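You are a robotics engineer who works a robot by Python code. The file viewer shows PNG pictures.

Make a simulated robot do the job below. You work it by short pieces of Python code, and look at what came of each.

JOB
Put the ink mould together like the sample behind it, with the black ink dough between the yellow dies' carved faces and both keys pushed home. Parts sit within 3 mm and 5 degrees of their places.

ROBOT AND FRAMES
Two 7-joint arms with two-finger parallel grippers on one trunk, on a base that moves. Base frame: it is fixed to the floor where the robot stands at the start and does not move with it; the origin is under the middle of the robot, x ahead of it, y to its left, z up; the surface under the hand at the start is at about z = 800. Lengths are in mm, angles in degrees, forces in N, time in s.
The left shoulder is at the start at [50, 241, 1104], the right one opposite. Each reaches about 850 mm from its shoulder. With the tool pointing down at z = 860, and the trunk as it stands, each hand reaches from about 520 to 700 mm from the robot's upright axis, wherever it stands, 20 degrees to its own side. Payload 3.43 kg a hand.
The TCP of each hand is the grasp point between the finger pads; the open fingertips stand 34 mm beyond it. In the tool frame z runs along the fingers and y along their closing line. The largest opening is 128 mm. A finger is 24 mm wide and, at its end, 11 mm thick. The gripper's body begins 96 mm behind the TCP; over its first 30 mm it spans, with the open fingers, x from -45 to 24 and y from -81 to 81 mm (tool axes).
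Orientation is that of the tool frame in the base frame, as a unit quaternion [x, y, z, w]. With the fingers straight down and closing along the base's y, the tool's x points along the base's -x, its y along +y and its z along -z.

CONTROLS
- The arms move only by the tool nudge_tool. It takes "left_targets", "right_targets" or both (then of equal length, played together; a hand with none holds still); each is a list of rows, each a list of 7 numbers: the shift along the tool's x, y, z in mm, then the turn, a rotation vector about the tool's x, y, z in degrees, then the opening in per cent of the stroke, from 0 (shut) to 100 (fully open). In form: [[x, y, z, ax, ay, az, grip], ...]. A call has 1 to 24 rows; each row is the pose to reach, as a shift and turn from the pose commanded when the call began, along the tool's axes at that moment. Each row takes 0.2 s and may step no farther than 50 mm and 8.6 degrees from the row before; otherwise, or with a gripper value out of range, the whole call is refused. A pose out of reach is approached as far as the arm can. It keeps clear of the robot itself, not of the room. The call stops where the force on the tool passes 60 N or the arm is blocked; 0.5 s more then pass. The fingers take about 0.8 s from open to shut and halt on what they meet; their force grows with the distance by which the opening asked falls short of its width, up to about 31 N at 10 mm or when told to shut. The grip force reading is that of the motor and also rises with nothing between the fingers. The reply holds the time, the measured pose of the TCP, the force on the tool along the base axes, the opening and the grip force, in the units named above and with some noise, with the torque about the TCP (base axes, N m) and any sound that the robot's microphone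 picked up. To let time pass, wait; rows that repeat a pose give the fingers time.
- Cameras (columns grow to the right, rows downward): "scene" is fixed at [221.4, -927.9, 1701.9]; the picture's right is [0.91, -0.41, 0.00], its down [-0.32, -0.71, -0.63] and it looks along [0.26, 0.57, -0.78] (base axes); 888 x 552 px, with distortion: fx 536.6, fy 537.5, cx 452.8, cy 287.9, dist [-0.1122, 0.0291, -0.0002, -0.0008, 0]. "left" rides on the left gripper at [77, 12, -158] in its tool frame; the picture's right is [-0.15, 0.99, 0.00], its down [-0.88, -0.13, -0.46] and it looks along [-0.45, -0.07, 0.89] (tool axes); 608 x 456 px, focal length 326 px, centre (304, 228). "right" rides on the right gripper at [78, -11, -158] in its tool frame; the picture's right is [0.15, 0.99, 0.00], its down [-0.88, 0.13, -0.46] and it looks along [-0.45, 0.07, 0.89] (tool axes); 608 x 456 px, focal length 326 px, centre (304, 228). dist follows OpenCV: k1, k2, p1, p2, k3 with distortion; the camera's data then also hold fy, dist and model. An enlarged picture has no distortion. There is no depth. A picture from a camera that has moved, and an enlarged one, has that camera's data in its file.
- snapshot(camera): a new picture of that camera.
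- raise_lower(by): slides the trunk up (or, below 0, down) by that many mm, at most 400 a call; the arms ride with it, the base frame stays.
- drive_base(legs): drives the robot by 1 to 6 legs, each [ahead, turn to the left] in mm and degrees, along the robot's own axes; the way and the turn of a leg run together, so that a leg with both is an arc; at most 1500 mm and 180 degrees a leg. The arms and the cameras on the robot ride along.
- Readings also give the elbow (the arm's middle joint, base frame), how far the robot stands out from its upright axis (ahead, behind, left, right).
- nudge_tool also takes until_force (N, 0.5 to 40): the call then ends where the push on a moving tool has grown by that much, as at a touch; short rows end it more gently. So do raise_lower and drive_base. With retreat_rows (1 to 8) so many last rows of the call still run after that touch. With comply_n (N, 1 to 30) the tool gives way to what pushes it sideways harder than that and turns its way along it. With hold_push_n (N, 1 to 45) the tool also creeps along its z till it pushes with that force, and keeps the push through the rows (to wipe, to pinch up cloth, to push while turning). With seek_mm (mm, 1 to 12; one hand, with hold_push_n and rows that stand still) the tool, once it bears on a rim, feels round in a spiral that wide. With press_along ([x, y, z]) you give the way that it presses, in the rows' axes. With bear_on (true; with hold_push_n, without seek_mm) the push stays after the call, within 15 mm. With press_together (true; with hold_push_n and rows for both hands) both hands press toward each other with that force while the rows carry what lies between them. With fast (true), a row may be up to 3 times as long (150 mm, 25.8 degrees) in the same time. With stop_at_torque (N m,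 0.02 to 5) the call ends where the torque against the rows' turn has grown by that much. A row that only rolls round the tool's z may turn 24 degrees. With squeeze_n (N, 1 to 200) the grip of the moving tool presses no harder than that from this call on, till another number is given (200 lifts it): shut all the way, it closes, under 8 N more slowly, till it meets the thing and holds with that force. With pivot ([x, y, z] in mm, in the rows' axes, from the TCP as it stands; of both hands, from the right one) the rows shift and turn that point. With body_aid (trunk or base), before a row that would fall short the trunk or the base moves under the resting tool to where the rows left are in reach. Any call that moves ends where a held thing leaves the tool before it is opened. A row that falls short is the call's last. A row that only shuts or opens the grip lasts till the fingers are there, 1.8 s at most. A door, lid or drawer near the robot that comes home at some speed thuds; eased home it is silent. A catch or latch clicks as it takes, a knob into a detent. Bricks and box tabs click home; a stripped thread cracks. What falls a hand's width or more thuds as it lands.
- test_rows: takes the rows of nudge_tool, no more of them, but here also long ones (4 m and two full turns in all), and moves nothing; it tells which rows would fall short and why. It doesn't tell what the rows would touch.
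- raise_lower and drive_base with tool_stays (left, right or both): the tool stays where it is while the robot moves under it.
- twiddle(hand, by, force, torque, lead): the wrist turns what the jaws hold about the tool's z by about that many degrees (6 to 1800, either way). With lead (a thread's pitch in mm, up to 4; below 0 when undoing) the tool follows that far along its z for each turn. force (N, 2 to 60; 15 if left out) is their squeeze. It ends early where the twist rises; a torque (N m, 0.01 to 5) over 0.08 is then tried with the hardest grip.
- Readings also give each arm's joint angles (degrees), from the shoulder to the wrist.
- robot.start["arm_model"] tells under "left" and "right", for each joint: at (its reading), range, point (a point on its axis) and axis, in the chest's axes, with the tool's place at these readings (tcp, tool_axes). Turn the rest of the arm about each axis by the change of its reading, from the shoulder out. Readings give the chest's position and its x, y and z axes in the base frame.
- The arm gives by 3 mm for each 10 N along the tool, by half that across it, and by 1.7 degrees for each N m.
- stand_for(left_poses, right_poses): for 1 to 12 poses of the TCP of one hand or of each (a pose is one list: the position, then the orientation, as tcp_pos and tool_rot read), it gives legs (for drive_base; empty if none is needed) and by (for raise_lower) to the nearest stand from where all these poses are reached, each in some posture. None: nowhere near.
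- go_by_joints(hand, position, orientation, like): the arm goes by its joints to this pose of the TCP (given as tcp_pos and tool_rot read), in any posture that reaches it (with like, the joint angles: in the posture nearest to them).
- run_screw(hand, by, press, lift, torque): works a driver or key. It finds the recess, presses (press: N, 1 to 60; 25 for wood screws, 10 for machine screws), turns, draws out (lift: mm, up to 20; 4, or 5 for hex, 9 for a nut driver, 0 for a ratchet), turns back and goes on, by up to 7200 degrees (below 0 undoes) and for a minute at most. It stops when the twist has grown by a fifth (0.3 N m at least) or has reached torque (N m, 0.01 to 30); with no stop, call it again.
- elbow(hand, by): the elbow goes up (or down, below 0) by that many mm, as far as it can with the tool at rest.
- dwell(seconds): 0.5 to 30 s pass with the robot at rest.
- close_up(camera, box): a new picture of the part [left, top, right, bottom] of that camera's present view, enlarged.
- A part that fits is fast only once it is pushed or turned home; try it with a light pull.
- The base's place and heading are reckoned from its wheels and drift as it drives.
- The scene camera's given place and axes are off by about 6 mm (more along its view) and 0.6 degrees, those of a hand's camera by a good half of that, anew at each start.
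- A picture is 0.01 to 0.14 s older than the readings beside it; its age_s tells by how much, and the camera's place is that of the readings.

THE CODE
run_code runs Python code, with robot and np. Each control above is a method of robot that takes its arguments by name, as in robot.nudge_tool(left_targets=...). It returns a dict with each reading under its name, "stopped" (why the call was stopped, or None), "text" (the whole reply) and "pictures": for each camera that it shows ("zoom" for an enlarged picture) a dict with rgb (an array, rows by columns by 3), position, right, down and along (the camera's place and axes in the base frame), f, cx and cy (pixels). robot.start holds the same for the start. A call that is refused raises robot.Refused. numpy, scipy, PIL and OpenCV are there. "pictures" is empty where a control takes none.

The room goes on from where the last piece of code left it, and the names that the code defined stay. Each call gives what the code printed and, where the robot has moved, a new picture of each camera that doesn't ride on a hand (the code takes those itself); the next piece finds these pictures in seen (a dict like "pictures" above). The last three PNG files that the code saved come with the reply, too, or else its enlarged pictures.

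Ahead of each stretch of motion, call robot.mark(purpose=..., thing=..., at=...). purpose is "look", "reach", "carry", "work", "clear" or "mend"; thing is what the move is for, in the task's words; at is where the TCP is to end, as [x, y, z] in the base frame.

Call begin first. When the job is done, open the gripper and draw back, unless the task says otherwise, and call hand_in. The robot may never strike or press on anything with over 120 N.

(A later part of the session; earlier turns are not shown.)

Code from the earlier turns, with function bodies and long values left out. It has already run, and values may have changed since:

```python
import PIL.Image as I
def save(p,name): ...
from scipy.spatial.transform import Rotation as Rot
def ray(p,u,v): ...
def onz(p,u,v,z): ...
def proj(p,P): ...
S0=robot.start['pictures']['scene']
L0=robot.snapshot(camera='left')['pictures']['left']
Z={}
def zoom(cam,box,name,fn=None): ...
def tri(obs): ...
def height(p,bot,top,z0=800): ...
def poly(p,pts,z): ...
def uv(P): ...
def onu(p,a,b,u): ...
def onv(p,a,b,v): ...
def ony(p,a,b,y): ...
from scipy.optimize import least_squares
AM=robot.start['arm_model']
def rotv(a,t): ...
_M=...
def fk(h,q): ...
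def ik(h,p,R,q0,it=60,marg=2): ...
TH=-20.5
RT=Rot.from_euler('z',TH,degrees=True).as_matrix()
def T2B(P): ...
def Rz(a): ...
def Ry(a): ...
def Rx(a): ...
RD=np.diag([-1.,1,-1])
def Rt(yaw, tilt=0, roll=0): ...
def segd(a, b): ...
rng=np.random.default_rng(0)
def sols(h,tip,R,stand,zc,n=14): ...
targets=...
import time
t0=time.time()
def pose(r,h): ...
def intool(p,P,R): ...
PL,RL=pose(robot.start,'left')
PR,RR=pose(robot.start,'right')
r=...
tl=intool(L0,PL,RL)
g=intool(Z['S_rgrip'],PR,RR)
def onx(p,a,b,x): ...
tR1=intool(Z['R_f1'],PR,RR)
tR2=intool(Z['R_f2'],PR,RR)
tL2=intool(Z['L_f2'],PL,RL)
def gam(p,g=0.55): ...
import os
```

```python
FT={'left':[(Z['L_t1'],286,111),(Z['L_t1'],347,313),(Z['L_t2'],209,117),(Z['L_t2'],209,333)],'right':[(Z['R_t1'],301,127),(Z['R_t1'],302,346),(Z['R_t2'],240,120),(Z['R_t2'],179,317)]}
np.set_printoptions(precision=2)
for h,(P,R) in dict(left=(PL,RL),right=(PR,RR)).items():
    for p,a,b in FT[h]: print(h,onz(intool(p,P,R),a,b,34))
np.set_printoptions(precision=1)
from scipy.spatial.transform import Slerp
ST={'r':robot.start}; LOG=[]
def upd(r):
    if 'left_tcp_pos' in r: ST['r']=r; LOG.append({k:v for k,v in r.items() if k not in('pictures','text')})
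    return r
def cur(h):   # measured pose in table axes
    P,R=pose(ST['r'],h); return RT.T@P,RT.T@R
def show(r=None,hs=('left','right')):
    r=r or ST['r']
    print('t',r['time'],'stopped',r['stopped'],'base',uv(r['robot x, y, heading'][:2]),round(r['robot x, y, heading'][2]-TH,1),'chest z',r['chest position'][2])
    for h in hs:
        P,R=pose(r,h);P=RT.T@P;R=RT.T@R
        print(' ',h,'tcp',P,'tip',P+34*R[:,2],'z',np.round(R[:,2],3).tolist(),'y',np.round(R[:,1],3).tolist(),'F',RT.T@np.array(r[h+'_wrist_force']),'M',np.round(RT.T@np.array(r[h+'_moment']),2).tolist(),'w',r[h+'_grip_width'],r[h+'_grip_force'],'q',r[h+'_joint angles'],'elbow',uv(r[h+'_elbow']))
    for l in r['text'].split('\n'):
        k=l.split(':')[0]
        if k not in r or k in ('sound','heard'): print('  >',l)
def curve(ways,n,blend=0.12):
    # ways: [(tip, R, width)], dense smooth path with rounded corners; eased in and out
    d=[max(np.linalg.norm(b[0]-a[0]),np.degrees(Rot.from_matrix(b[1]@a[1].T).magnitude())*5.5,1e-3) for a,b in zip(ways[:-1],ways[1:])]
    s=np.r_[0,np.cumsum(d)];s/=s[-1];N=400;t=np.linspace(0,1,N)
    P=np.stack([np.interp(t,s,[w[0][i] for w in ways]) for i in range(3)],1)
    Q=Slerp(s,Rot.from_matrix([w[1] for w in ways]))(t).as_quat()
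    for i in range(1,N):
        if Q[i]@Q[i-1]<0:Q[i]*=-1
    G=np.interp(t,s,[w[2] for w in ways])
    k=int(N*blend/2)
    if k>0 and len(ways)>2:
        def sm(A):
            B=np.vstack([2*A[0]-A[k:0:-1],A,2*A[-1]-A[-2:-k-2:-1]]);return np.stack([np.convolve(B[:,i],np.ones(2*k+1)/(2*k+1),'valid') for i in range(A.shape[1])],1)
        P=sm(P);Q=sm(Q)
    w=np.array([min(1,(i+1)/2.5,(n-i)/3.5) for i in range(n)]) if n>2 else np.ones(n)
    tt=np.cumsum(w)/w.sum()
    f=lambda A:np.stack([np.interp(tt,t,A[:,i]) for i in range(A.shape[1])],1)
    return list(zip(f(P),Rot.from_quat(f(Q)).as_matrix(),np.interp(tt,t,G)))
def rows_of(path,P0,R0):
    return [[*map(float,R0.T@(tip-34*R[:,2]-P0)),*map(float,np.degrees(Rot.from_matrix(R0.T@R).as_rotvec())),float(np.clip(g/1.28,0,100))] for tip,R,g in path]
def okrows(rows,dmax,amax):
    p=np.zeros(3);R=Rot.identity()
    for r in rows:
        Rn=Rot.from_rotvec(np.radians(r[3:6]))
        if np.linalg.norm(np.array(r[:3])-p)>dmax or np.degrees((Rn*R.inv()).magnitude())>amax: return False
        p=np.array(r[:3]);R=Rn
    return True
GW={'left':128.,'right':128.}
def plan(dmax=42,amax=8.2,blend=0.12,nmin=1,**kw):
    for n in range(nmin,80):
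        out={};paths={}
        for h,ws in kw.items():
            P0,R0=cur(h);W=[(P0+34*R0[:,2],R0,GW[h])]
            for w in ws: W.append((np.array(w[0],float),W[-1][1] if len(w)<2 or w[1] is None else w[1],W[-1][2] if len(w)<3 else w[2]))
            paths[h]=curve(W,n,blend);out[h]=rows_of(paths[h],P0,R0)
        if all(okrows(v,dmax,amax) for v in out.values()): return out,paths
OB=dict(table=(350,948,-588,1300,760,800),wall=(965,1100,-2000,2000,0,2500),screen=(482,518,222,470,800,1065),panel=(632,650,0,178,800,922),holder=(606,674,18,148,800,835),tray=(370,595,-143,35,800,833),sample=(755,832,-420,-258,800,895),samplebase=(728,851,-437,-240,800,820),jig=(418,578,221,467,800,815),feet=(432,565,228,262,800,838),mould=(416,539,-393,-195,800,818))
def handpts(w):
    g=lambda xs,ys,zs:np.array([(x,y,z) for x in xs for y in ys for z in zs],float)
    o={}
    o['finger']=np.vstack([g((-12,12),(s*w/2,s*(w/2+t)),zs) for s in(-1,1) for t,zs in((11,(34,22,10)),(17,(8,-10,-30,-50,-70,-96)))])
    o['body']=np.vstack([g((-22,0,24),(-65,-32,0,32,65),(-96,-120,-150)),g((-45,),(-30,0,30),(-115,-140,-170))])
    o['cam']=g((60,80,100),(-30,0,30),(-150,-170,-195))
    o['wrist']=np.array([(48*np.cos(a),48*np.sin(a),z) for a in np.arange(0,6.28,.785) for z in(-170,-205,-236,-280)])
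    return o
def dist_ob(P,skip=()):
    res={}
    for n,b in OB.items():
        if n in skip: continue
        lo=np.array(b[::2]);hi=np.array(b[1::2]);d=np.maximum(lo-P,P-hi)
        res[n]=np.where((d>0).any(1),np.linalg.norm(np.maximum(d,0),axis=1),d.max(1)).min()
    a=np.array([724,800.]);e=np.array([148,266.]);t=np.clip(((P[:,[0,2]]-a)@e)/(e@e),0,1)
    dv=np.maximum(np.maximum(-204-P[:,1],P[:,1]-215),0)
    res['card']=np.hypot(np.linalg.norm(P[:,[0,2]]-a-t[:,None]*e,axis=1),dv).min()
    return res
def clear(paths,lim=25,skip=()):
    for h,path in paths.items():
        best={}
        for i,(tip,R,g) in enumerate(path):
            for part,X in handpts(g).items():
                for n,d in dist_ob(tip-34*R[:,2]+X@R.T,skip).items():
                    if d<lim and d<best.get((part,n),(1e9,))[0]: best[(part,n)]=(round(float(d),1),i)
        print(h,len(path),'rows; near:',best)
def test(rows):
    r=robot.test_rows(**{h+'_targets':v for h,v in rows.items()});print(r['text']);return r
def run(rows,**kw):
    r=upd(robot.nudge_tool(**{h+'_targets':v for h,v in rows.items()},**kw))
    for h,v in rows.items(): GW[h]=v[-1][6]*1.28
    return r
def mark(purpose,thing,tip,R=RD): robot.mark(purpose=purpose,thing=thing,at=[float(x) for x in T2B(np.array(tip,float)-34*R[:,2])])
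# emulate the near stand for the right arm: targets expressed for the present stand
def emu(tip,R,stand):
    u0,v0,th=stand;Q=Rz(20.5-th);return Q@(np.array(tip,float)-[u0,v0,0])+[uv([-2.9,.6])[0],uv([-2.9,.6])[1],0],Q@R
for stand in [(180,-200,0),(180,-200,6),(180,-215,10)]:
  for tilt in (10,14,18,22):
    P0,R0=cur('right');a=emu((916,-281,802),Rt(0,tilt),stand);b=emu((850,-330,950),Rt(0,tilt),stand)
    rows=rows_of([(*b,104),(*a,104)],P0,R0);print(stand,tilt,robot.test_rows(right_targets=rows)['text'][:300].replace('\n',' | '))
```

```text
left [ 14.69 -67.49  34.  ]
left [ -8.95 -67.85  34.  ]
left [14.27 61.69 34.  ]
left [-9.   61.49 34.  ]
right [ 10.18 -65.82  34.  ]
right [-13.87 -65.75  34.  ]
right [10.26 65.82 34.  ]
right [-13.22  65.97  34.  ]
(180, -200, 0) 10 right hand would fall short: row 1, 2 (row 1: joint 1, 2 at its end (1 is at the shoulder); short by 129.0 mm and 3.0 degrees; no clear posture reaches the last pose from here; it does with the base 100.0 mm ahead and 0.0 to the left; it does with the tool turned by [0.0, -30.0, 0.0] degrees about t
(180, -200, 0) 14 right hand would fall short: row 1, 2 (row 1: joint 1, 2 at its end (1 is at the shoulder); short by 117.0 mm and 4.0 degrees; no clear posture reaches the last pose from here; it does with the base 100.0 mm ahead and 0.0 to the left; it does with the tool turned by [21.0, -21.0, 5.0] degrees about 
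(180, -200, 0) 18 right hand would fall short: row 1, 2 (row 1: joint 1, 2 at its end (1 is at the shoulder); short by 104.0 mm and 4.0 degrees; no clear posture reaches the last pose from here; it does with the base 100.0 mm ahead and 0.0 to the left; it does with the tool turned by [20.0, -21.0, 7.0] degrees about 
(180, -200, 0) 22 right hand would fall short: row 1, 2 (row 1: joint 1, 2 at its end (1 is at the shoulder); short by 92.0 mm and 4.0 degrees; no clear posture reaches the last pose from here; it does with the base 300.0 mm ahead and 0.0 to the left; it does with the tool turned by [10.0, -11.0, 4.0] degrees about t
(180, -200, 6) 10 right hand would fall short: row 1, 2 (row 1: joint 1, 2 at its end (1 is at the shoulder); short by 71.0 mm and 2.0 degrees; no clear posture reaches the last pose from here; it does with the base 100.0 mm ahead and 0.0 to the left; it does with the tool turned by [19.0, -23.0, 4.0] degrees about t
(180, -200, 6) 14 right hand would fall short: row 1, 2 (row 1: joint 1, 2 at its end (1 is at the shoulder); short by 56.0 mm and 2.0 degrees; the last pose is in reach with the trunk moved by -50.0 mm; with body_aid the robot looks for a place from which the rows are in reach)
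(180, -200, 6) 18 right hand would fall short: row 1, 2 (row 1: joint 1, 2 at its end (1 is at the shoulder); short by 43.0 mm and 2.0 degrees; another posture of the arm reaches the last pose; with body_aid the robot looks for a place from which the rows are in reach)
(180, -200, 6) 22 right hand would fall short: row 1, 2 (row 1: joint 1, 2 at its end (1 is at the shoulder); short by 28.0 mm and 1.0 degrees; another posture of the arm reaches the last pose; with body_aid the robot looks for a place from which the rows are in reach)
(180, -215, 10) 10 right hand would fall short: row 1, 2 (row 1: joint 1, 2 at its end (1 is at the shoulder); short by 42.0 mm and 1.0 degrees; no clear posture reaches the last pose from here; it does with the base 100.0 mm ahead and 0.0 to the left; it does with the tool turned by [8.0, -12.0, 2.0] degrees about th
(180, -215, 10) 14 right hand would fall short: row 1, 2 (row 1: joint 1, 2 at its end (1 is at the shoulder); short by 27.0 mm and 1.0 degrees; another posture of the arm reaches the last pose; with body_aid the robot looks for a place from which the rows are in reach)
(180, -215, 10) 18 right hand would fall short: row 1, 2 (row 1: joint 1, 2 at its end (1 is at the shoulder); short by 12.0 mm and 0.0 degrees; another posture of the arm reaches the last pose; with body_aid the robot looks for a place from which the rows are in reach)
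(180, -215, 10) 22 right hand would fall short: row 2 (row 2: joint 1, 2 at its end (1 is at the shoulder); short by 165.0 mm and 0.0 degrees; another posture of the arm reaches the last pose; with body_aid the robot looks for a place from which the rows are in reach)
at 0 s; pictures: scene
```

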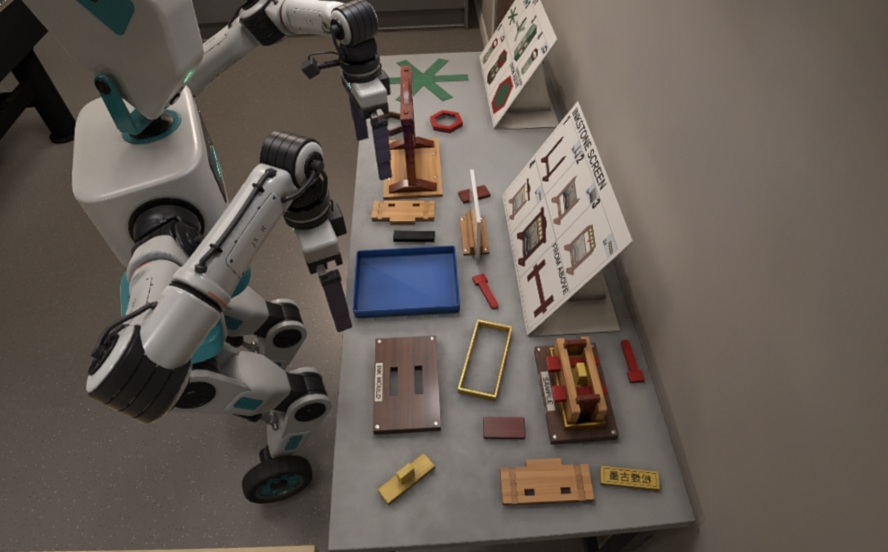

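```python
def local(tip,R,stand,zc):
    u0,v0,th=stand;Q=Rz(-th);return Q@(np.array(tip,float)-R[:,2]*34-np.array([u0,v0,zc])),Q@R
def cost(h,q):
    m=_M[h];x=(q-m['rg'].mean(1))/(np.diff(m['rg'],axis=1)[:,0]/2);return np.sum(x**6)
def best(h,tip,R,stand,zc,s6=None,n=25):
    s=[x for x in sols(h,tip,R,stand,zc,n) if x[0][1]<90 and (s6 is None or x[0][5]*s6>0)]
    return min(s,key=lambda x:cost(h,x[0])) if s else None
def Rax(z,y): z=np.array(z,float);z/=np.linalg.norm(z);y=np.array(y,float);y-=z*(y@z);y/=np.linalg.norm(y);return np.stack([np.cross(y,z),y,z],1)
cs=lambda a:np.array([np.cos(np.radians(a)),np.sin(np.radians(a)),0])
NEAR=(180,-200,10);MAIN=(80,-209,0)
for h,n,tip,R,st in [('right','key2',(916,-281,802),Rt(0,18),NEAR),('right','key2pre',(860,-320,940),Rt(0,18),NEAR),('right','key2set',(575,-490,802),Rt(0,18),NEAR),('right','die',(854,-508,802),Rt(-11,0),NEAR),
 ('right','diem',(477,-294,819),Rt(90),MAIN),('left','dough',(494,95,802),Rt(-5),MAIN),('left','doughm',(477,-294,826),Rt(-90),MAIN),('left','doughm+',(477,-294,826),Rt(90),MAIN),('left','B',(425,185,802),Rt(-4),MAIN),
 ('left','Bh60',(470,-190,950),Rax(cs(-60),(0,0,1)),MAIN),('left','Bh90',(440,-200,950),Rax(cs(-90),(0,0,1)),MAIN),('right','Bh60',(430,-225,958),Rt(30),MAIN),('right','far',(500,-294,856),Rt(90),MAIN),
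 ('right','A',(660,-505,802),Rt(-2),MAIN),('right','Ah60',(500,-240,950),Rax(cs(60),(0,0,-1)),MAIN),('right','Ah90',(480,-240,950),Rax(cs(90),(0,0,-1)),MAIN),('left','Ah',(450,-220,958),Rt(-30),MAIN),('left','near',(453,-294,856),Rt(90),MAIN),('left','near-',(453,-294,856),Rt(-90),MAIN),
 ('right','hoop',(633,-255,802),Rt(72),MAIN),('right','e1',(622,-395,802),Rt(-5,15),MAIN),('right','e1p',(477,-345,885),Rt(-90,-75),MAIN),('left','e2',(625,218,802),Rt(16,8),MAIN),('left','e2p',(477,-243,885),Rt(90,-82),MAIN),
 ('left','k1',(641,-57,802),Rt(-72),MAIN),('left','k1in',(355,-264,856),Rt(0),MAIN),('right','k1',(641,-57,802),Rt(-72),MAIN),('right','k2',(575,-525,802),Rt(90),MAIN),('right','k2in',(355,-324,856),Rt(0),MAIN)]:
    o=[]
    for s6 in(-1,1):
        b=best(h,tip,R,st,1104,s6,16); o.append(None if b is None else b[0].round(0))
    print(h,n,*o)
```

```text
right key2 [ 70.  10. -42.  43.  34. -86.  29.] [  90.   16. -103.   43.  -92.   67. -141.]
right key2pre [ 91.  31. -73.  69.  71. -94.  45.] [ 71. -21.  29.  69. 139. 110. 170.]
right key2set None None
right die [ 81.  -0.  72.  39. -70. -94. -15.] [  79.   35.  -66.   38. -109.   93. -158.]
right diem [ 81.  29. -82. 110.  83. -96. -10.] [ 134.    5. -145.  110.  -45.   41.  151.]
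left dough [  99.   64. -107.  113.   90.  -80.   43.] [ 111.   62. -121.  113.  -86.   74. -137.]
left doughm [ 107.   -5. -110.   85.  109.  -71.   -6.] [ 129.  -19. -135.   85.  -31.   50.  154.]
left doughm+ None [ 91.  -2. -93.  85. -88.  87.  -3.]
left B [ 85.  86. -91. 121.  87. -85.  31.] None
left Bh60 [ 11.  62. -43. 138.  34.  -3. -74.] [ -14.   17.   -4.  138. -102.   50.   42.]
left Bh90 [   6.   19.   -5.  118.  105.  -77. -149.] [ 54.  64. -79. 118.  -8.  36. -19.]
right Bh60 [  89.   13.  -66.  107.   97. -113.   65.] [  98.   16.  -75.  107.  -77.  104. -116.]
right far [  74.   25.  -67.  105.   80. -109.  -14.] None
right A [ 72.  35. -63.  66.  70. -99.  27.] [ 102.   35. -119.   66.  -72.   74. -152.]
right Ah60 [  37.   68.  -68.  133. -100.   -8.   67.] [ 21.  64. -50. 133.  15.   2. -51.]
right Ah90 [  24.   49.  -35.  109.  138.  -53. -170.] [ 21.  46. -29. 109. -47.  56.  14.]
left Ah [107.  12. -86.  99. 108. -95.  58.] [ 113.   12.  -92.   99.  -68.   90. -123.]
left near None [103.  -2. -99.  90. -77.  81.  -0.]
left near- [ 87.  -1. -83.  90.  87. -97.   1.] [ 123.   -9. -120.   90.  -52.   61.  170.]
right hoop [ 90.  10. -96.  63.  93. -84. -19.] None
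right e1 [  54.   30.  -47.   98.   47. -105.   51.] [ 116.   30. -133.   98.  -86.   52. -111.]
right e1p [ 13.  54. -17. 104. 127. -72. 103.] [ 17.  60. -25. 104. -46.  67. -81.]
left e2 [ 86.  60. -90.  80.  84. -80.  37.] [  89.   60.  -94.   80.  -94.   78. -143.]
left e2p [ 29.  42. -46. 108. 122. -46. 107.] [ 22.  36. -36. 108. -67.  54. -68.]
left k1 [  95.   24. -105.   71.   99.  -79.  -26.] [  62.   15.  -44.   71. -131.  112.  144.]
left k1in [ 114.    0. -103.  112.  108.  -70.  106.] [101.   2. -94. 112. -81.  83. -71.]
right k1 None None
right k2 [  61.   50.  -55.   92.   72. -103.  -55.] [  51.   42.  -36.   92. -119.  113.  120.]
right k2in [ 122.   32. -115.  137.  105.  -66.   96.] [ 93.  37. -87. 137. -85.  91. -80.]
at 0 s; pictures: none, as the robot has not moved
```

```python
stn=Z['S_trunk']
for q in [(158,213),(243,320),(362,160),(400,228),(345,55)]: print(q,ony(stn,*q,-140),ony(stn,*q,140))
def sim(legs,s=(-2.9,-0.5,20.5)):
    u,v,t=s;out=[]
    for a,b in legs:
        for k in range(50):
            u+=a/50*np.cos(np.radians(t+b/100));v+=a/50*np.sin(np.radians(t+b/100));t+=b/50;out.append((u,v,t))
    return np.array(out)
f=lambda x:sim([[0,x[0]],[x[1],0],[60,x[2]]])[-1]-[165,-200,18]
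x=least_squares(f,[-75,210,75]).x;print(x)
pth=sim([[0,x[0]],[x[1],0],[60,x[2]]])
for nm,c in dict(fl=(130,145),fr=(130,-145)).items(): print(nm,max(u+c[0]*np.cos(np.radians(t))-c[1]*np.sin(np.radians(t)) for u,v,t in pth))
NEAR=(165,-200,18)
for h,n,tip,R,st in [('right','key2',(916,-281,802),Rt(0,11),NEAR),('right','key2pre',(890,-320,930),Rt(0,11),NEAR),('right','key2set',(580,-490,802),Rt(0,11),NEAR),('right','die',(854,-508,802),Rt(-11,0),NEAR),('left','wait',(470,150,1000),Rt(13,0),NEAR)]:
    b=best(h,tip,R,st,1104,-1,20); print(h,n,None if b is None else b[0].round(0))
```

```text
(158, 213) [ -63.7 -140.  1177.3] [-165.1  140.   990.9]
(243, 320) [ -60.5 -140.  1008.3] [-160.6  140.   761.8]
(362, 160) [ 139.4 -140.  1179.7] [110.3 140.  994.1]
(400, 228) [ 146.7 -140.  1077.8] [120.1 140.  856.1]
(345, 55) [ 165.7 -140.  1297.2] [ 146.   140.  1153.4]
[-77.9 214.4  75.4]
fl 314.57477806404813
fr 333.44481130243815
right key2 [ 75.  18. -50.  35.  48. -88.  27.]
right key2pre [ 95.  33. -80.  52.  79. -94.  35.]
right key2set [ -19.   54.   28.  138.   61. -110.   42.]
right die [ 78.  50. -71.  47.  78. -92.  25.]
left wait [ 118.   53.  -94.  109.  113. -102.   53.]
at 0 s; pictures: none, as the robot has not moved
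```

```python
VIEWS=[]
def snap(h,name,fn=None):
    p=robot.snapshot(camera=h)['pictures'][h]; p['r']={k:v for k,v in ST['r'].items() if k not in('pictures','text')}; p['h']=h; Z[name]=p
    if fn: save(p,fn)
    return p
mark('reach','far key',(890,-320,930),Rt(0,11))
r=upd(robot.drive_base(legs=[[0,-78]]));show(r)
snap('right','R1','a.png');snap('left','L1','b.png')
```

```text
t 3.8 stopped None base [3.5 0. ] -57.6 chest z 1104.1
  left tcp [ 175.8 -404.5 1079.1] tip [ 175.8 -404.5 1045.1] z [0.0, 0.0, -1.0] y [0.843, 0.538, 0.0] F [-0.4 -0.6 -0.4] M [0.04, 0.04, 0.03] w 128.0 0.1 q [116.3, -3.8, -86.1, 64.2, -66.8, 102.8, -108.3] elbow [ 343.7 -168.6 1243.6]
  right tcp [-156.3 -412.5 1058.3] tip [-156.3 -412.5 1024.3] z [0.0, 0.0, -1.0] y [0.844, 0.536, 0.0] F [-1.1  0.4  0.2] M [0.03, 0.0, 0.01] w 127.7 0.0 q [17.9, 110.1, 15.0, 127.1, 126.5, -102.9, 40.9] elbow [-428.7 -311.4 1215. ]
at 4 s; pictures: scene, a.png, b.png
```

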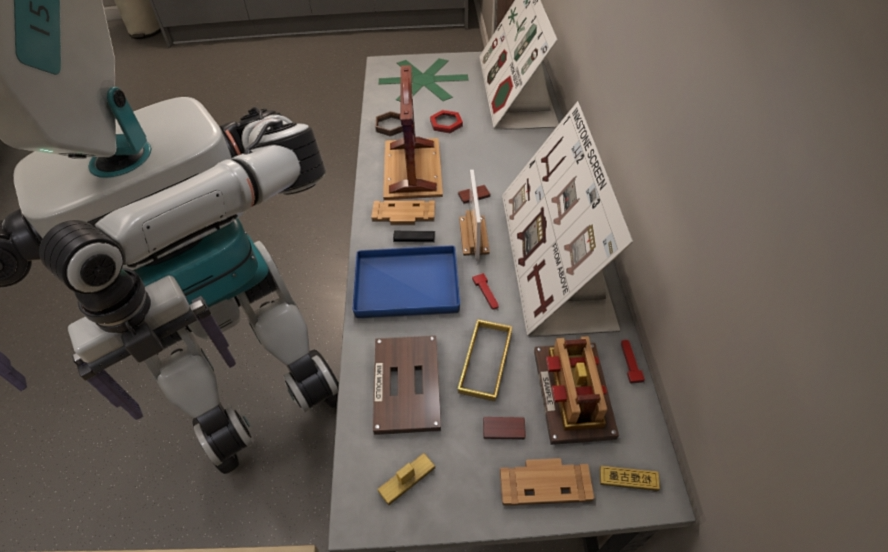

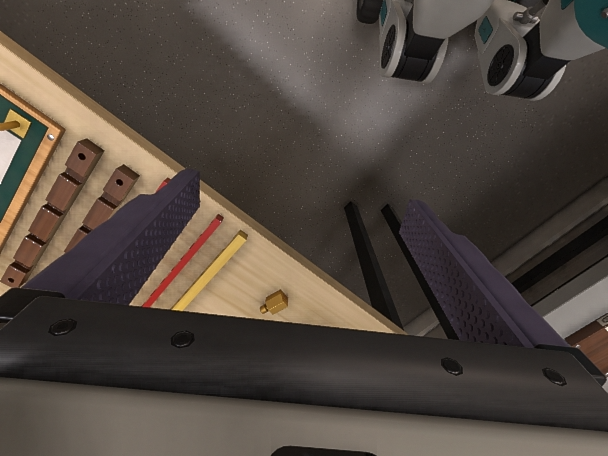

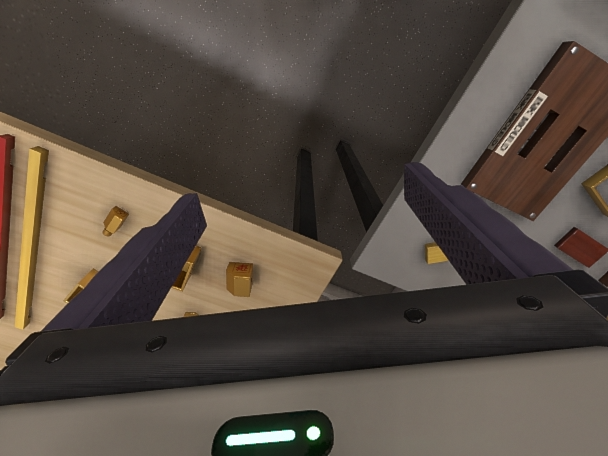

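```python
R1,L1=Z['R1'],Z['L1']
print('feet',uv(tri([(R1,349,203),(L1,304,150)])[0]),uv(tri([(R1,385,206),(L1,341,143)])[0]))
print('feet z0',uv(onz(R1,349,203,0)),uv(onz(L1,304,150,0)),uv(onz(R1,385,206,0)),uv(onz(L1,341,143,0)))
print('nut',uv(tri([(R1,276,297),(L1,116,213)])[0]),'post',uv(onz(R1,18,125,810)),'corner',uv(onz(L1,341,250,800)),uv(onz(L1,353,268,800)))
f=lambda x:sim([[x[0],x[2]],[60,x[1]]],(3.5,0,-57.6))[-1]-[165,-200,18]
x=least_squares(f,[210,75,0]).x;print(x)
pth=sim([[x[0],x[2]],[60,x[1]]],(3.5,0,-57.6))
for nm,c in dict(kneeRo=(205,-215),kneeRi=(205,-100),kneeLo=(205,215),kneeLi=(205,100),wheelR=(100,-260),hand=(265,-352),hand2=(265,-433),elbow=(32,-600)).items():
    P=np.array([(u+c[0]*np.cos(np.radians(t))-c[1]*np.sin(np.radians(t)),v+c[0]*np.sin(np.radians(t))+c[1]*np.cos(np.radians(t))) for u,v,t in pth]); print(nm,P[[0,25,49,60,70,80,90,99]].round(0).tolist())
```

```text
feet [ 267.8 -618.9  -24.7] [ 384.2 -531.9  -12.8]
feet z0 [ 258.9 -620.7    0. ] [ 265.2 -606.4    0. ] [ 378.5 -534.6    0. ] [ 381.5 -525.3    0. ]
nut [ -27.2 -628.3  808.1] post [-426.8 -631.9  810. ] corner [ 302.5 -549.   800. ] [ 335.5 -571.2  800. ]
[211.   77.8  -2.2]
kneeRo [[-66.0, -292.0], [-16.0, -380.0], [31.0, -466.0], [126.0, -487.0], [216.0, -482.0], [300.0, -453.0], [374.0, -402.0], [426.0, -341.0]]
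kneeRi [[31.0, -230.0], [82.0, -320.0], [130.0, -408.0], [204.0, -403.0], [268.0, -380.0], [323.0, -340.0], [366.0, -288.0], [391.0, -232.0]]
kneeLo [[297.0, -62.0], [352.0, -157.0], [402.0, -249.0], [418.0, -171.0], [412.0, -99.0], [386.0, -32.0], [344.0, 27.0], [294.0, 68.0]]
kneeLi [[200.0, -123.0], [253.0, -216.0], [303.0, -307.0], [340.0, -256.0], [359.0, -202.0], [363.0, -144.0], [352.0, -88.0], [329.0, -42.0]]
wheelR [[-160.0, -227.0], [-109.0, -314.0], [-61.0, -398.0], [19.0, -449.0], [102.0, -474.0], [188.0, -476.0], [272.0, -454.0], [340.0, -416.0]]
hand [[-150.0, -416.0], [-102.0, -502.0], [-58.0, -586.0], [78.0, -629.0], [207.0, -631.0], [332.0, -599.0], [443.0, -535.0], [526.0, -453.0]]
hand2 [[-218.0, -459.0], [-171.0, -544.0], [-128.0, -627.0], [23.0, -688.0], [170.0, -703.0], [315.0, -679.0], [449.0, -616.0], [551.0, -530.0]]
elbow [[-484.0, -352.0], [-435.0, -432.0], [-389.0, -510.0], [-262.0, -653.0], [-114.0, -746.0], [54.0, -796.0], [228.0, -798.0], [381.0, -761.0]]
at 4 s; pictures: none, as the robot has not moved
```

```python
r=upd(robot.drive_base(legs=[[211,-2],[60,77.5]]));show(r)
snap('right','R2','a.png');snap('left','L2','b.png')
```

```text
t 8.8 stopped None base [ 160.7 -196.6] 18.5 chest z 1103.9
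  left tcp [ 592.8 -122.9 1078.5] tip [ 592.8 -122.9 1044.5] z [0.0, 0.0, -1.0] y [-0.318, 0.948, 0.0] F [-0.8 -0.5  0.2] M [0.02, -0.0, -0.01] w 128.0 0.1 q [116.3, -3.7, -86.0, 64.5, -66.8, 102.7, -108.2] elbow [ 403.8  101.1 1241.1]
  right tcp [ 520.7 -446.9 1058.6] tip [ 520.7 -446.9 1024.6] z [0.0, 0.0, -1.0] y [-0.316, 0.949, 0.0] F [0.7 0.7 0.2] M [0.03, -0.01, 0.0] w 127.7 0.0 q [17.9, 110.1, 14.9, 127.1, 126.4, -102.9, 40.8] elbow [ 359.9 -688.8 1214. ]
at 9 s; pictures: scene, a.png, b.png
```

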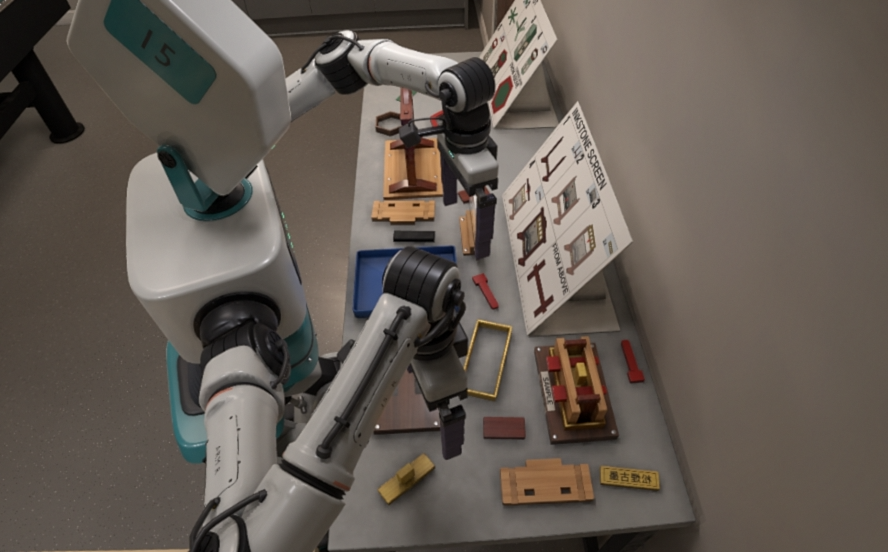

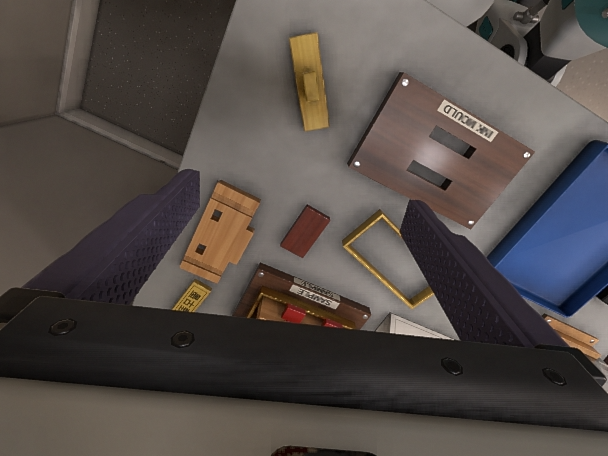

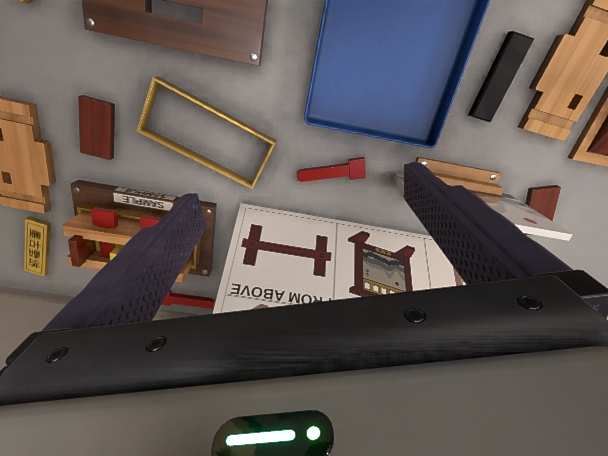

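```python
R2,L2=Z['R2'],Z['L2']
print('floor corner',[uv(onz(R2,*q,0)) for q in [(83,108),(95,5),(182,155)]])
def zm(h,box,name,fn=None):
    p=robot.close_up(camera=h,box=[float(b) for b in box])['pictures']['zoom'];p['r']={k:v for k,v in ST['r'].items() if k not in('pictures','text')};p['h']=h;Z[name]=p
    if fn: save(p,fn)
    return p
zm('right',[330,60,560,240],'R2_base','a.png');zm('left',[70,0,290,150],'L2_base','b.png');zm('left',[10,170,260,340],'L2_far','c.png')
zm('right',[165,165,345,320],'R2_A');zm('left',[400,0,608,250],'L2_left');zm('left',[125,65,385,200],'L2_hoop')
for h in('left','right'):
    p=Z[h[0].upper()+'2'];t=intool(p,*pose(ST['r'],h));print(h,t['position'],np.round(t['right'],4).tolist(),np.round(t['along'],4).tolist())
    p=Z[h[0].upper()+'1'];t=intool(p,*pose(p['r'],h));print(h,t['position'],np.round(t['right'],4).tolist(),np.round(t['along'],4).tolist())
```

```text
floor corner [array([  933.2, -1111.2,     0. ]), array([  604.4, -1131.4,     0. ]), array([ 937.4, -749.5,    0. ])]
left [  78.8   11.2 -159.7] [-0.1433, 0.9897, 0.0004] [-0.4513, -0.0658, 0.89]
left [  78.1    9.9 -158.6] [-0.1455, 0.9894, -0.0004] [-0.4503, -0.0658, 0.8904]
right [  78.3  -13.  -158.7] [0.147, 0.9892, -0.0019] [-0.4506, 0.0687, 0.8901]
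right [  77.7  -12.4 -159. ] [0.1455, 0.9893, 0.0019] [-0.4499, 0.0644, 0.8907]
at 9 s; pictures: a.png, b.png, c.png
```

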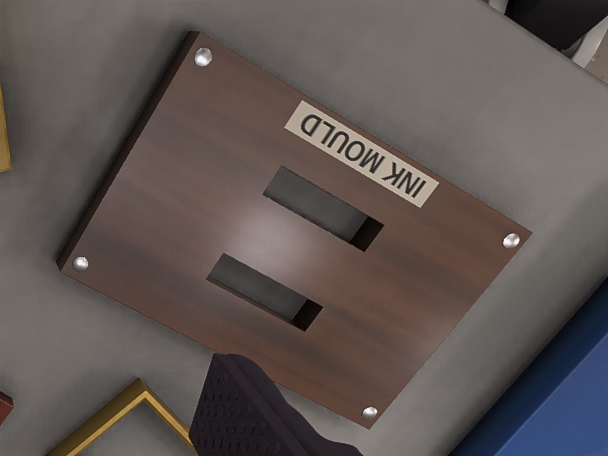

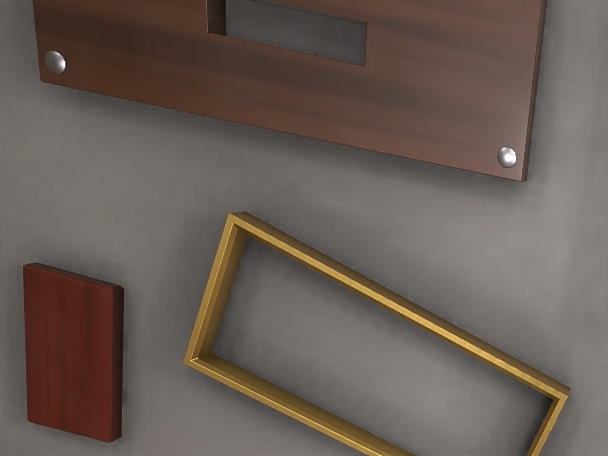

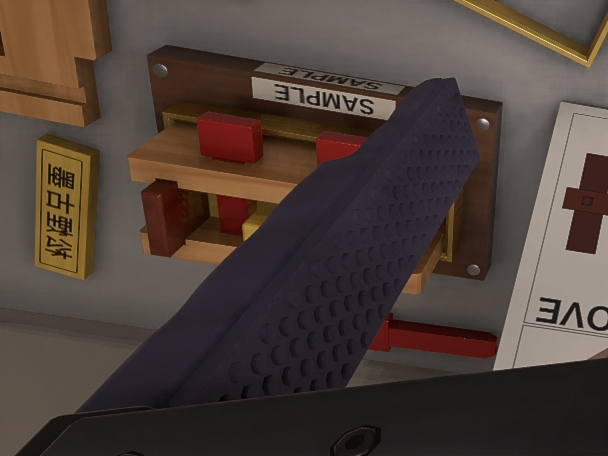

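```python
def NOM(h):
    s=1 if h=='left' else -1; a=np.radians(8.37)*s; c=0.8900; sn_=np.sqrt(1-c*c)
    right=np.array([-np.sin(a),np.cos(a),0]); along=np.array([-sn_*np.cos(a),-sn_*np.sin(a),c]); down=np.cross(along,right)
    return np.array([77.5,11.5*s,-158.]),np.stack([right,down,along],1)
def camR(p):
    M=np.stack([p['right'],p['down'],p['along']],1);U_,_,V_=np.linalg.svd(M);return U_@V_
def toolpose(p,h=None):
    h=h or p['h'];n,Rn=NOM(h);R=RT.T@camR(p)@Rn.T;return RT.T@np.array(p['position'])-R@n,R
for h,ps in dict(left=[L0,L1,L2],right=[R0,R1,R2]).items():
    for p in ps:
        P,R=toolpose(p,h);r=p.get('r',robot.start);Pm,Rm=pose(r,h);A=np.array(r['chest axes']).T
        print(h,P,np.round(R[:,2],4).tolist(),'reading-cam',RT.T@Pm-P,np.degrees(Rot.from_matrix(RT.T@Rm@R.T).as_rotvec()).round(2).tolist(),'fk-cam',RT.T@(A@fk(h,r[h+'_joint angles'])[0]+r['chest position'])-P,r['chest position'])
for k in Z:
    if 'h' not in Z[k]: Z[k]['h']={'L':'left','R':'right','S':'scene'}[k[0]]; Z[k]['stand']=0
for k in('L1','R1'):Z[k]['stand']=1
for k in Z:
    if 'stand' not in Z[k]:Z[k]['stand']=2
L0.update(h='left',stand=0);R0.update(h='right',stand=0);S0.update(h='scene',stand=0);Z['L0']=L0;Z['R0']=R0;Z['S0']=S0
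CAL={'left':np.zeros(6),'right':np.zeros(6),'scene':np.zeros(6)};STAND={0:np.zeros(3),1:np.zeros(3),2:np.zeros(3)};CURST=2
def cam(p,CAL_=None,ST_=None,tool=False):
    CAL_=CAL_ or CAL;ST_=ST_ or STAND;e=CAL_[p['h']]
    if tool: C,R=NOM(p['h'])
    else: R=RT.T@camR(p);C=RT.T@np.array(p['position'])
    C=C+R@e[:3];R=R@Rot.from_rotvec(np.radians(e[3:])).as_matrix()
    if not tool:
        s=ST_[p.get('stand',CURST)] if p['h']!='scene' else np.zeros(3);Q=Rz(s[2]);c0=np.array([477,-294,0]);C=Q@(C-c0)+c0+[s[0],s[1],0];R=Q@R
    q={k:p[k] for k in('f','cx','cy','fy','dist','rgb') if k in p};q.update(position=C,right=R[:,0],down=R[:,1],along=R[:,2]);return q
def at(p,a,b,z): return onz(cam(p),a,b,z)
OBSP={ # corner name: (du sign, dv sign)
'S_base':dict(c00=(267,517),c01=(283,45),c11=(593,27),c10=(616,496),a01=(357,189),a11=(397,187),a10=(397,336),a00=(355,337),b01=(482,181),b11=(522,180),b10=(527,327),b00=(485,329)),
'R_base':dict(c00=(143,41),c01=(544,251),c11=(428,443),a01=(388,239),a11=(376,265),a10=(253,204),a00=(265,176),b01=(347,319),b11=(334,343),b10=(217,288),b00=(228,262)),
'L_base':dict(c01=(238,104),c11=(265,427),a11=(59,190),b11=(79,317)),
'R2_base':dict(c00=(202,31),c01=(532,233),c11=(369,429),c10=(60,272),a00=(282,166),a01=(383,226),a11=(365,252),a10=(262,192),b00=(223,253),b01=(323,308),b11=(305,332),b10=(205,279)),
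'L2_base':dict(c10=(41,80),c11=(523,181),b10=(207,32),b11=(365,66),b01=(367,22)),
}
for k,o in OBSP.items():
    print(k,{n:at(Z[k],*q,818)[:2].round(1).tolist() for n,q in o.items()})
```

```text
left [ 431.5   86.5 1080.8] [-0.0016, -0.0017, -1.0] reading-cam [-0.2  1.7 -0.3] [0.06, 0.02, 0.13] fk-cam [ 0.5  2.4 -0.8] [0.4, 1.1, 1104.2]
left [ 174.1 -404.8 1079.6] [-0.0, 0.0011, -1.0] reading-cam [ 1.7  0.2 -0.5] [-0.06, -0.0, -0.01] fk-cam [0.8 1.6 0. ] [0.6, 1.0, 1104.1]
left [ 591.6 -123.5 1080.2] [0.0001, -0.0004, -1.0] reading-cam [ 1.2  0.6 -1.7] [0.02, 0.01, -0.13] fk-cam [ 1.9  0.1 -0.5] [81.2, -238.5, 1103.9]
Traceback (most recent call last):
  File "code23", line 11, in <module>
    P,R=toolpose(p,h);r=p.get('r',robot.start);Pm,Rm=pose(r,h);A=np.array(r['chest axes']).T
        ~~~~~~~~^^^^^
  File "code23", line 8, in toolpose
    h=h or p['h'];n,Rn=NOM(h);R=RT.T@camR(p)@Rn.T;return RT.T@np.array(p['position'])-R@n,R
                                     ~~~~^^^
  File "code23", line 6, in camR
    M=np.stack([p['right'],p['down'],p['along']],1);U_,_,V_=np.linalg.svd(M);return U_@V_
                ~^^^^^^^^^
IndexError: only integers, slices (`:`), ellipsis (`...`), numpy.newaxis (`None`) and integer or boolean arrays are valid indices
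at 9 s; pictures: none, as the robot has not moved
```

```python
for h,ps in dict(right=[Z['R1'],Z['R2']]).items():
    for p in ps:
        P,R=toolpose(p,h);r=p.get('r',robot.start);Pm,Rm=pose(r,h);A=np.array(r['chest axes']).T
        print(h,P,np.round(R[:,2],4).tolist(),'reading-cam',RT.T@Pm-P,np.degrees(Rot.from_matrix(RT.T@Rm@R.T).as_rotvec()).round(2).tolist(),'fk-cam',RT.T@(A@fk(h,r[h+'_joint angles'])[0]+r['chest position'])-P,r['chest position'])
for k in Z:
    if 'h' not in Z[k]: Z[k]['h']={'L':'left','R':'right','S':'scene'}[k[0]]; Z[k]['stand']=0
for k in('L1','R1'):Z[k]['stand']=1
for k in Z:
    if 'stand' not in Z[k]:Z[k]['stand']=2
L0.update(h='left',stand=0);S0.update(h='scene',stand=0);Z['L0']=L0;Z['S0']=S0
CAL={'left':np.zeros(6),'right':np.zeros(6),'scene':np.zeros(6)};STAND={0:np.zeros(3),1:np.zeros(3),2:np.zeros(3)};CURST=2
def cam(p,CAL_=None,ST_=None,tool=False):
    CAL_=CAL_ or CAL;ST_=ST_ or STAND;e=CAL_[p['h']]
    if tool: C,R=NOM(p['h'])
    else:
        if '_C' not in p: p['_R']=RT.T@camR(p);p['_C']=RT.T@np.array(p['position'])
        R=p['_R'];C=p['_C']
    C=C+R@e[:3];R=R@Rot.from_rotvec(np.radians(e[3:])).as_matrix()
    if not tool:
        s=ST_[p.get('stand',CURST)] if p['h']!='scene' else np.zeros(3);Q=Rz(s[2]);c0=np.array([477,-294,0]);C=Q@(C-c0)+c0+[s[0],s[1],0];R=Q@R
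    q={k:p[k] for k in('f','cx','cy','fy','dist','rgb') if k in p};q.update(position=C,right=R[:,0],down=R[:,1],along=R[:,2]);return q
def at(p,a,b,z): return onz(cam(p),a,b,z)
OBSP={
'S_base':dict(c00=(267,517),c01=(283,45),c11=(593,27),c10=(616,496),a01=(357,189),a11=(397,187),a10=(397,336),a00=(355,337),b01=(482,181),b11=(522,180),b10=(527,327),b00=(485,329)),
'R_base':dict(c00=(143,41),c01=(544,251),c11=(428,443),a01=(388,239),a11=(376,265),a10=(253,204),a00=(265,176),b01=(347,319),b11=(334,343),b10=(217,288),b00=(228,262)),
'L_base':dict(c01=(238,104),c11=(265,427),a11=(59,190),b11=(79,317)),
'R2_base':dict(c00=(202,31),c01=(532,233),c11=(369,429),c10=(60,272),a00=(282,166),a01=(383,226),a11=(365,252),a10=(262,192),b00=(223,253),b01=(323,308),b11=(305,332),b10=(205,279)),
'L2_base':dict(c10=(41,80),c11=(523,181),b10=(207,32),b11=(365,66),b01=(367,22)),
}
for k,o in OBSP.items():
    print(k,{n:at(Z[k],*q,818)[:2].round(1).tolist() for n,q in o.items()})
print(Z['R_t1']['position'],Z['R_t1']['right'],Z['R_base']['right'])
```

```text
right [-157.6 -412.8 1059.2] [-0.0025, -0.0001, -1.0] reading-cam [ 1.3  0.3 -0.9] [0.0, -0.14, 0.0] fk-cam [ 1.2  1.9 -0.3] [0.6, 1.0, 1104.1]
right [ 520.2 -448.2 1059.3] [-0.001, 0.0016, -1.0] reading-cam [ 0.5  1.3 -0.7] [-0.09, -0.06, -0.08] fk-cam [ 1.7  1.5 -1.1] [81.2, -238.5, 1103.9]
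S_base {'c00': [418.7, -394.0], 'c01': [419.8, -201.6], 'c11': [539.5, -201.4], 'c10': [538.0, -394.5], 'a01': [448.7, -267.3], 'a11': [463.5, -267.5], 'a10': [463.2, -328.6], 'a00': [448.3, -328.0], 'b01': [495.0, -267.1], 'b11': [509.8, -267.6], 'b10': [509.7, -328.2], 'b00': [494.7, -328.0]}
R_base {'c00': [417.4, -380.8], 'c01': [416.7, -186.3], 'c11': [537.0, -186.2], 'a01': [446.5, -252.7], 'a11': [460.8, -252.1], 'a10': [461.1, -313.9], 'a00': [446.4, -314.0], 'b01': [492.8, -252.5], 'b11': [507.6, -252.8], 'b10': [507.9, -313.6], 'b00': [492.9, -313.7]}
L_base {'c01': [411.6, -190.4], 'c11': [530.8, -191.8], 'a11': [454.8, -257.4], 'b11': [501.1, -257.9]}
R2_base {'c00': [409.4, -378.9], 'c01': [410.1, -184.4], 'c11': [530.4, -184.3], 'c10': [530.7, -379.4], 'a00': [439.7, -312.5], 'a01': [440.3, -251.4], 'a11': [454.3, -250.8], 'a10': [453.6, -313.6], 'b00': [486.2, -312.8], 'b01': [486.6, -250.8], 'b11': [501.1, -250.9], 'b10': [501.1, -313.1]}
L2_base {'c10': [526.7, -381.4], 'c11': [528.1, -187.6], 'b10': [498.3, -315.4], 'b11': [498.7, -254.1], 'b01': [483.8, -253.9]}
[ 186.3 -364.1 1217. ] [-0.1  1.   0. ] [-0.1  1.   0. ]
at 9 s; pictures: none, as the robot has not moved
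```

```python
save(Z['R2_A'],'a.png');save(Z['L2_left'],'b.png');save(Z['L2_hoop'],'c.png')
```

```text
at 9 s; pictures: a.png, b.png, c.png
```

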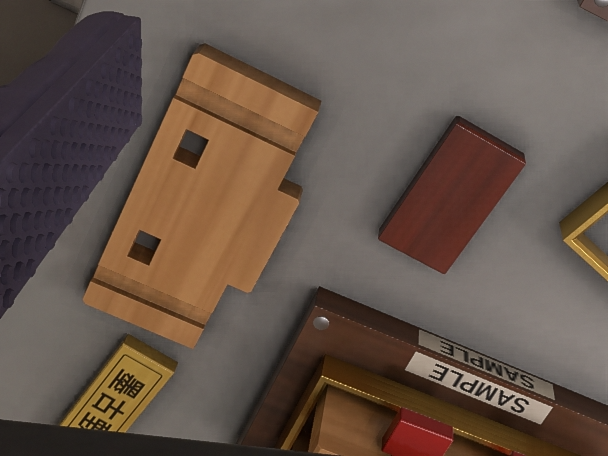

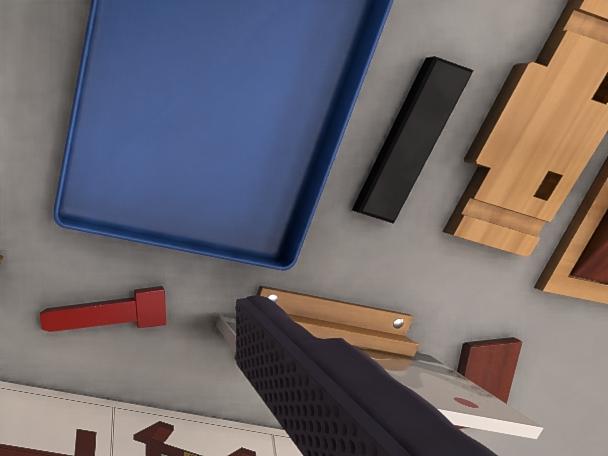

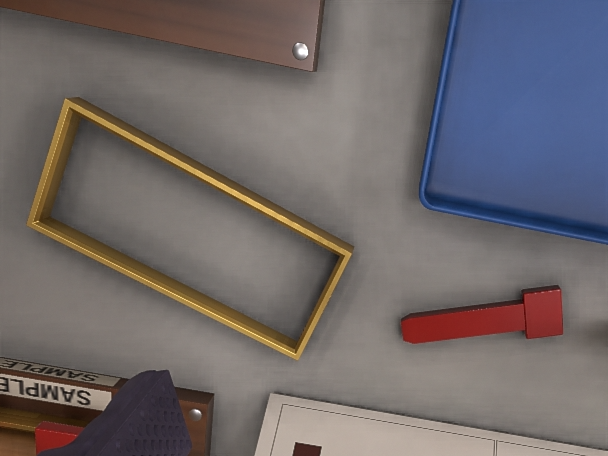

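```python
OBS=[]  # (view, point, a, b, sigma px)
def add(view,s=1.2,**pts):
    for n,q in pts.items(): OBS.append((view,n,q[0],q[1],s))
for k,o in OBSP.items(): add(k,**{'m_'+n:q for n,q in o.items()})
add('S_sideA',A_tl=(132,158),A_tr=(629,143),A_t1=(280,153),A_t2=(479,147),A_h1=(267,283),A_h2=(325,281),A_h3=(329,320),A_h4=(271,322),A_k1=(471,276),A_k2=(529,274),A_k3=(535,313),A_k4=(477,315))
add('R2_A',A_tl=(320,106),A_tr=(194,348),A_t1=(278,190),A_t2=(228,286),A_h1=(209,140),A_h2=(197,169),A_h3=(173,158),A_h4=(186,129),A_k1=(161,239),A_k2=(149,266),A_k3=(126,256),A_k4=(138,230),H_3=(563,240),E_1=(454,123),E_2=(524,163),E_3=(446,274),E_4=(379,238),D_1=(171,371),D_4=(124,343),s_00=(316,306))
add('S_sideB',B_tl=(103,274),B_tr=(476,273),B_h=(203,191),B_k=(389,191),B_t1=(212,274),B_t2=(364,274))
add('L_sideB',B_tl=(365,28),B_tr=(238,394),B_h=(451,166),B_k=(374,348),B_t1=(321,149),B_t2=(265,296))
add('L2_left',B_tr=(452,235),B_k=(547,201),B_t1=(549,67),B_t2=(490,169))
add('S_hoop',H_1=(242,79),H_2=(430,117),H_3=(343,500),H_4=(136,454))
add('L2_hoop',H_4=(65,100),H_1=(352,253),H_2=(299,361),H_3=(27,225),K_1=(561,289),K_2=(563,334),K_3=(527,339),K_4=(525,293),C_0=(271,393))
add('L2_base',H_4=(230,213),H_3=(183,363),H_1=(570,397),E_1=(24,266),E_2=(115,289),E_3=(111,442),E_4=(27,421))
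add('S_key1',K_1=(311,160),K_2=(381,139),K_3=(403,178),K_4=(333,202),C_0=(641,511))
add('S_die',D_1=(222,190),D_2=(581,235),D_3=(591,344),D_4=(225,297))
add('L2_far',D_1=(93,156),D_4=(38,141),D_2=(86,279),D_3=(35,263),s_00=(148,55),s_11=(486,280),s_01=(500,108),C_0=(561,102))
add('S_sample',s_01=(180,93),s_11=(441,78),s_00=(252,499))
HT=dict(A=(14,.5),B=(14,.5),H=(18,1),E=(9.5,1),D=(7,2),K=(10,2),s=(18,.5),C=(2,2))
FOBS=[('L_t1',286,111,1,-1,128),('L_t1',347,313,-1,-1,128),('L_t2',209,117,1,1,128),('L_t2',209,333,-1,1,128),('R_t1',301,127,1,-1,127.7),('R_t1',302,346,-1,-1,127.7),('R_t2',240,120,1,1,127.7),('R_t2',179,317,-1,1,127.7)]
PAR=dict(zt=800.,mu=477.,mv=-290.,mth=0.,mL=195.,mW=121.,sa=23.3,sL=61.5,sW=14.6,fb=.6,fw=11.8,**{'h'+k:v[0] for k,v in HT.items()})
PTS={}
def mpt(n,P):
    su=2*int(n[1])-1;sv=2*int(n[2])-1
    x,y=(su*P['mW']/2,sv*P['mL']/2) if n[0]=='c' else ((-1 if n[0]=='a' else 1)*P['sa']+su*P['sW']/2,sv*P['sL']/2)
    return Rz(P['mth'])@[x,y,0]+[P['mu'],P['mv'],P['zt']+P['hs']]
STSIG={0:(.01,.01,.001)}
def BA(verbose=True):
    names=sorted({o[1] for o in OBS if o[1][:2]!='m_'})
    for o in OBS:
        if o[1] in names and o[1] not in PTS: PTS[o[1]]=at(Z[o[0]],o[2],o[3],PAR['zt']+PAR['h'+o[1].split('_')[0]])[:2]
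    pk=list(PAR);sk=list(STAND);ck=list(CAL)
    x0=np.r_[[PAR[k] for k in pk],np.concatenate([CAL[k] for k in ck]),np.concatenate([STAND[k] for k in sk]),np.concatenate([PTS[n] for n in names])]
    byv={}
    for o in OBS: byv.setdefault(o[0],[]).append(o)
    def un(x):
        i=len(pk);P=dict(zip(pk,x));C={k:x[i+6*j:i+6*j+6] for j,k in enumerate(ck)};i+=18;S={k:x[i+3*j:i+3*j+3] for j,k in enumerate(sk)};i+=3*len(sk)
        return P,C,S,{n:x[i+2*j:i+2*j+2] for j,n in enumerate(names)}
    def res(x,detail=False):
        P,C,S,X=un(x);r=[];det={}
        for v,os_ in byv.items():
            W=[mpt(o[1][2:],P) if o[1][:2]=='m_' else [*X[o[1]],P['zt']+P['h'+o[1].split('_')[0]]] for o in os_]
            e=proj(cam(Z[v],C,S),W)-[o[2:4] for o in os_];det[v]=e;r.append((e/np.array([o[4] for o in os_])[:,None]).ravel())
        for v,a,b,sx,sy,w in FOBS:
            e=proj(cam(Z[v],C,S,True),[sx*P['fw'],sy*(w/2+P['fb']),34])[0]-[a,b];r.append(e/2.5);det.setdefault('F'+v,[]).append(e)
        pr=[C['left']/[2,2,3,.3,.3,.3],C['right']/[2,2,3,.3,.3,.3],C['scene']/[5,5,8,.5,.5,.5],[(P['zt']-800)/5,(P['fb']-.6)/.6,(P['fw']-11.8)/.3]]+[S[k]/STSIG.get(k,(10,10,1.5)) for k in sk]+[[(P['h'+k]-v[0])/v[1]] for k,v in HT.items()]+[f(P) for f in EXTRA]
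        return det if detail else np.concatenate(r+pr)
    s=least_squares(res,x0,loss='soft_l1',f_scale=1.5,max_nfev=25);P,C,S,X=un(s.x);PAR.update(P);CAL.update(C);STAND.update(S);PTS.update(X)
    sd=un(np.sqrt(np.diag(np.linalg.pinv(s.jac.T@s.jac))))
    if verbose:
        print({k:(round(float(v),2),round(float(sd[0][k]),2)) for k,v in PAR.items()})
        for k in ck: print(k,CAL[k].round(2).tolist(),sd[1][k].round(2).tolist())
        print({k:v.round(2).tolist() for k,v in STAND.items()})
        print({k:round(float(np.sqrt(np.mean(np.square(v)))),1) for k,v in res(s.x,True).items()})
EXTRA=[]
t0=time.time();BA();print(time.time()-t0)
for n in PTS: print(n,PTS[n],end='; ')
```

```text
{'zt': (797.88, 1.83), 'mu': (473.72, 0.95), 'mv': (-287.44, 0.86), 'mth': (-0.39, 0.12), 'mL': (194.68, 0.62), 'mW': (120.68, 0.45), 'sa': (23.47, 0.13), 'sL': (61.44, 0.28), 'sW': (14.74, 0.22), 'fb': (1.51, 0.53), 'fw': (11.84, 0.14), 'hA': (13.87, 0.45), 'hB': (13.35, 0.65), 'hH': (17.58, 0.51), 'hE': (8.27, 0.69), 'hD': (8.08, 0.72), 'hK': (9.75, 0.89), 'hs': (17.95, 0.4), 'hC': (3.88, 0.94)}
left [1.35, 1.22, -2.19, -0.28, 0.13, 0.04] [0.44, 0.63, 1.69, 0.16, 0.1, 0.08]
right [1.6, -0.16, -0.3, 0.51, -0.45, 0.4] [0.64, 0.7, 1.67, 0.18, 0.15, 0.09]
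scene [2.14, -4.82, -2.25, 0.15, -0.35, 0.38] [2.55, 2.42, 3.0, 0.12, 0.12, 0.12]
{0: [-0.0, -0.0, -0.0], 1: [0.0, 0.0, 0.0], 2: [4.87, -4.18, 0.08]}
{'S_base': 0.6, 'R_base': 1.3, 'L_base': 2.6, 'R2_base': 1.0, 'L2_base': 0.9, 'S_sideA': 0.5, 'R2_A': 1.4, 'S_sideB': 0.6, 'L_sideB': 2.0, 'L2_left': 0.9, 'S_hoop': 0.6, 'L2_hoop': 0.6, 'S_key1': 0.3, 'S_die': 0.5, 'L2_far': 2.0, 'S_sample': 1.7, 'FL_t1': 1.7, 'FL_t2': 1.1, 'FR_t1': 3.7, 'FR_t2': 2.4}
12.281695127487183
A_tl [ 629.8 -466.8]; A_tr [ 781.4 -473.2]; A_t1 [ 675.3 -468.5]; A_t2 [ 736.1 -471. ]; A_h1 [ 665.4 -506.8]; A_h2 [ 682.5 -507.3]; A_h3 [ 681.8 -518.7]; A_h4 [ 664.9 -518.1]; A_k1 [ 725.9 -509.2]; A_k2 [ 743.1 -509.8]; A_k3 [ 742.5 -521.2]; A_k4 [ 725.5 -520.6]; H_3 [ 637.7 -334.6]; E_1 [ 609.6 -407.5]; E_2 [ 612.6 -368.4]; E_3 [ 685.1 -375.3]; E_4 [ 681.5 -414.2]; D_1 [ 804.5 -476.5]; D_4 [ 798.  -506.4]; s_00 [ 724.8 -427.2]; B_tl [395.9 163.4]; B_tr [546.7 152.8]; B_h [436.5 209.5]; B_k [513.6 204.1]; B_t1 [440.4 160.7]; B_t2 [501.8 155. ]; H_1 [ 621.  -157.9]; H_2 [ 689.  -180.4]; H_4 [ 569.8 -311.8]; K_1 [621.  -37.2]; K_2 [647.5 -29. ]; K_3 [653.8 -48.7]; K_4 [627.1 -57.5]; C_0 [ 719.  -196.3]; D_2 [ 902.9 -496.5]; D_3 [ 895.9 -526.7]; s_11 [ 848.5 -232.7]; s_01 [ 725.6 -231.8];
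at 9 s; pictures: none, as the robot has not moved
```

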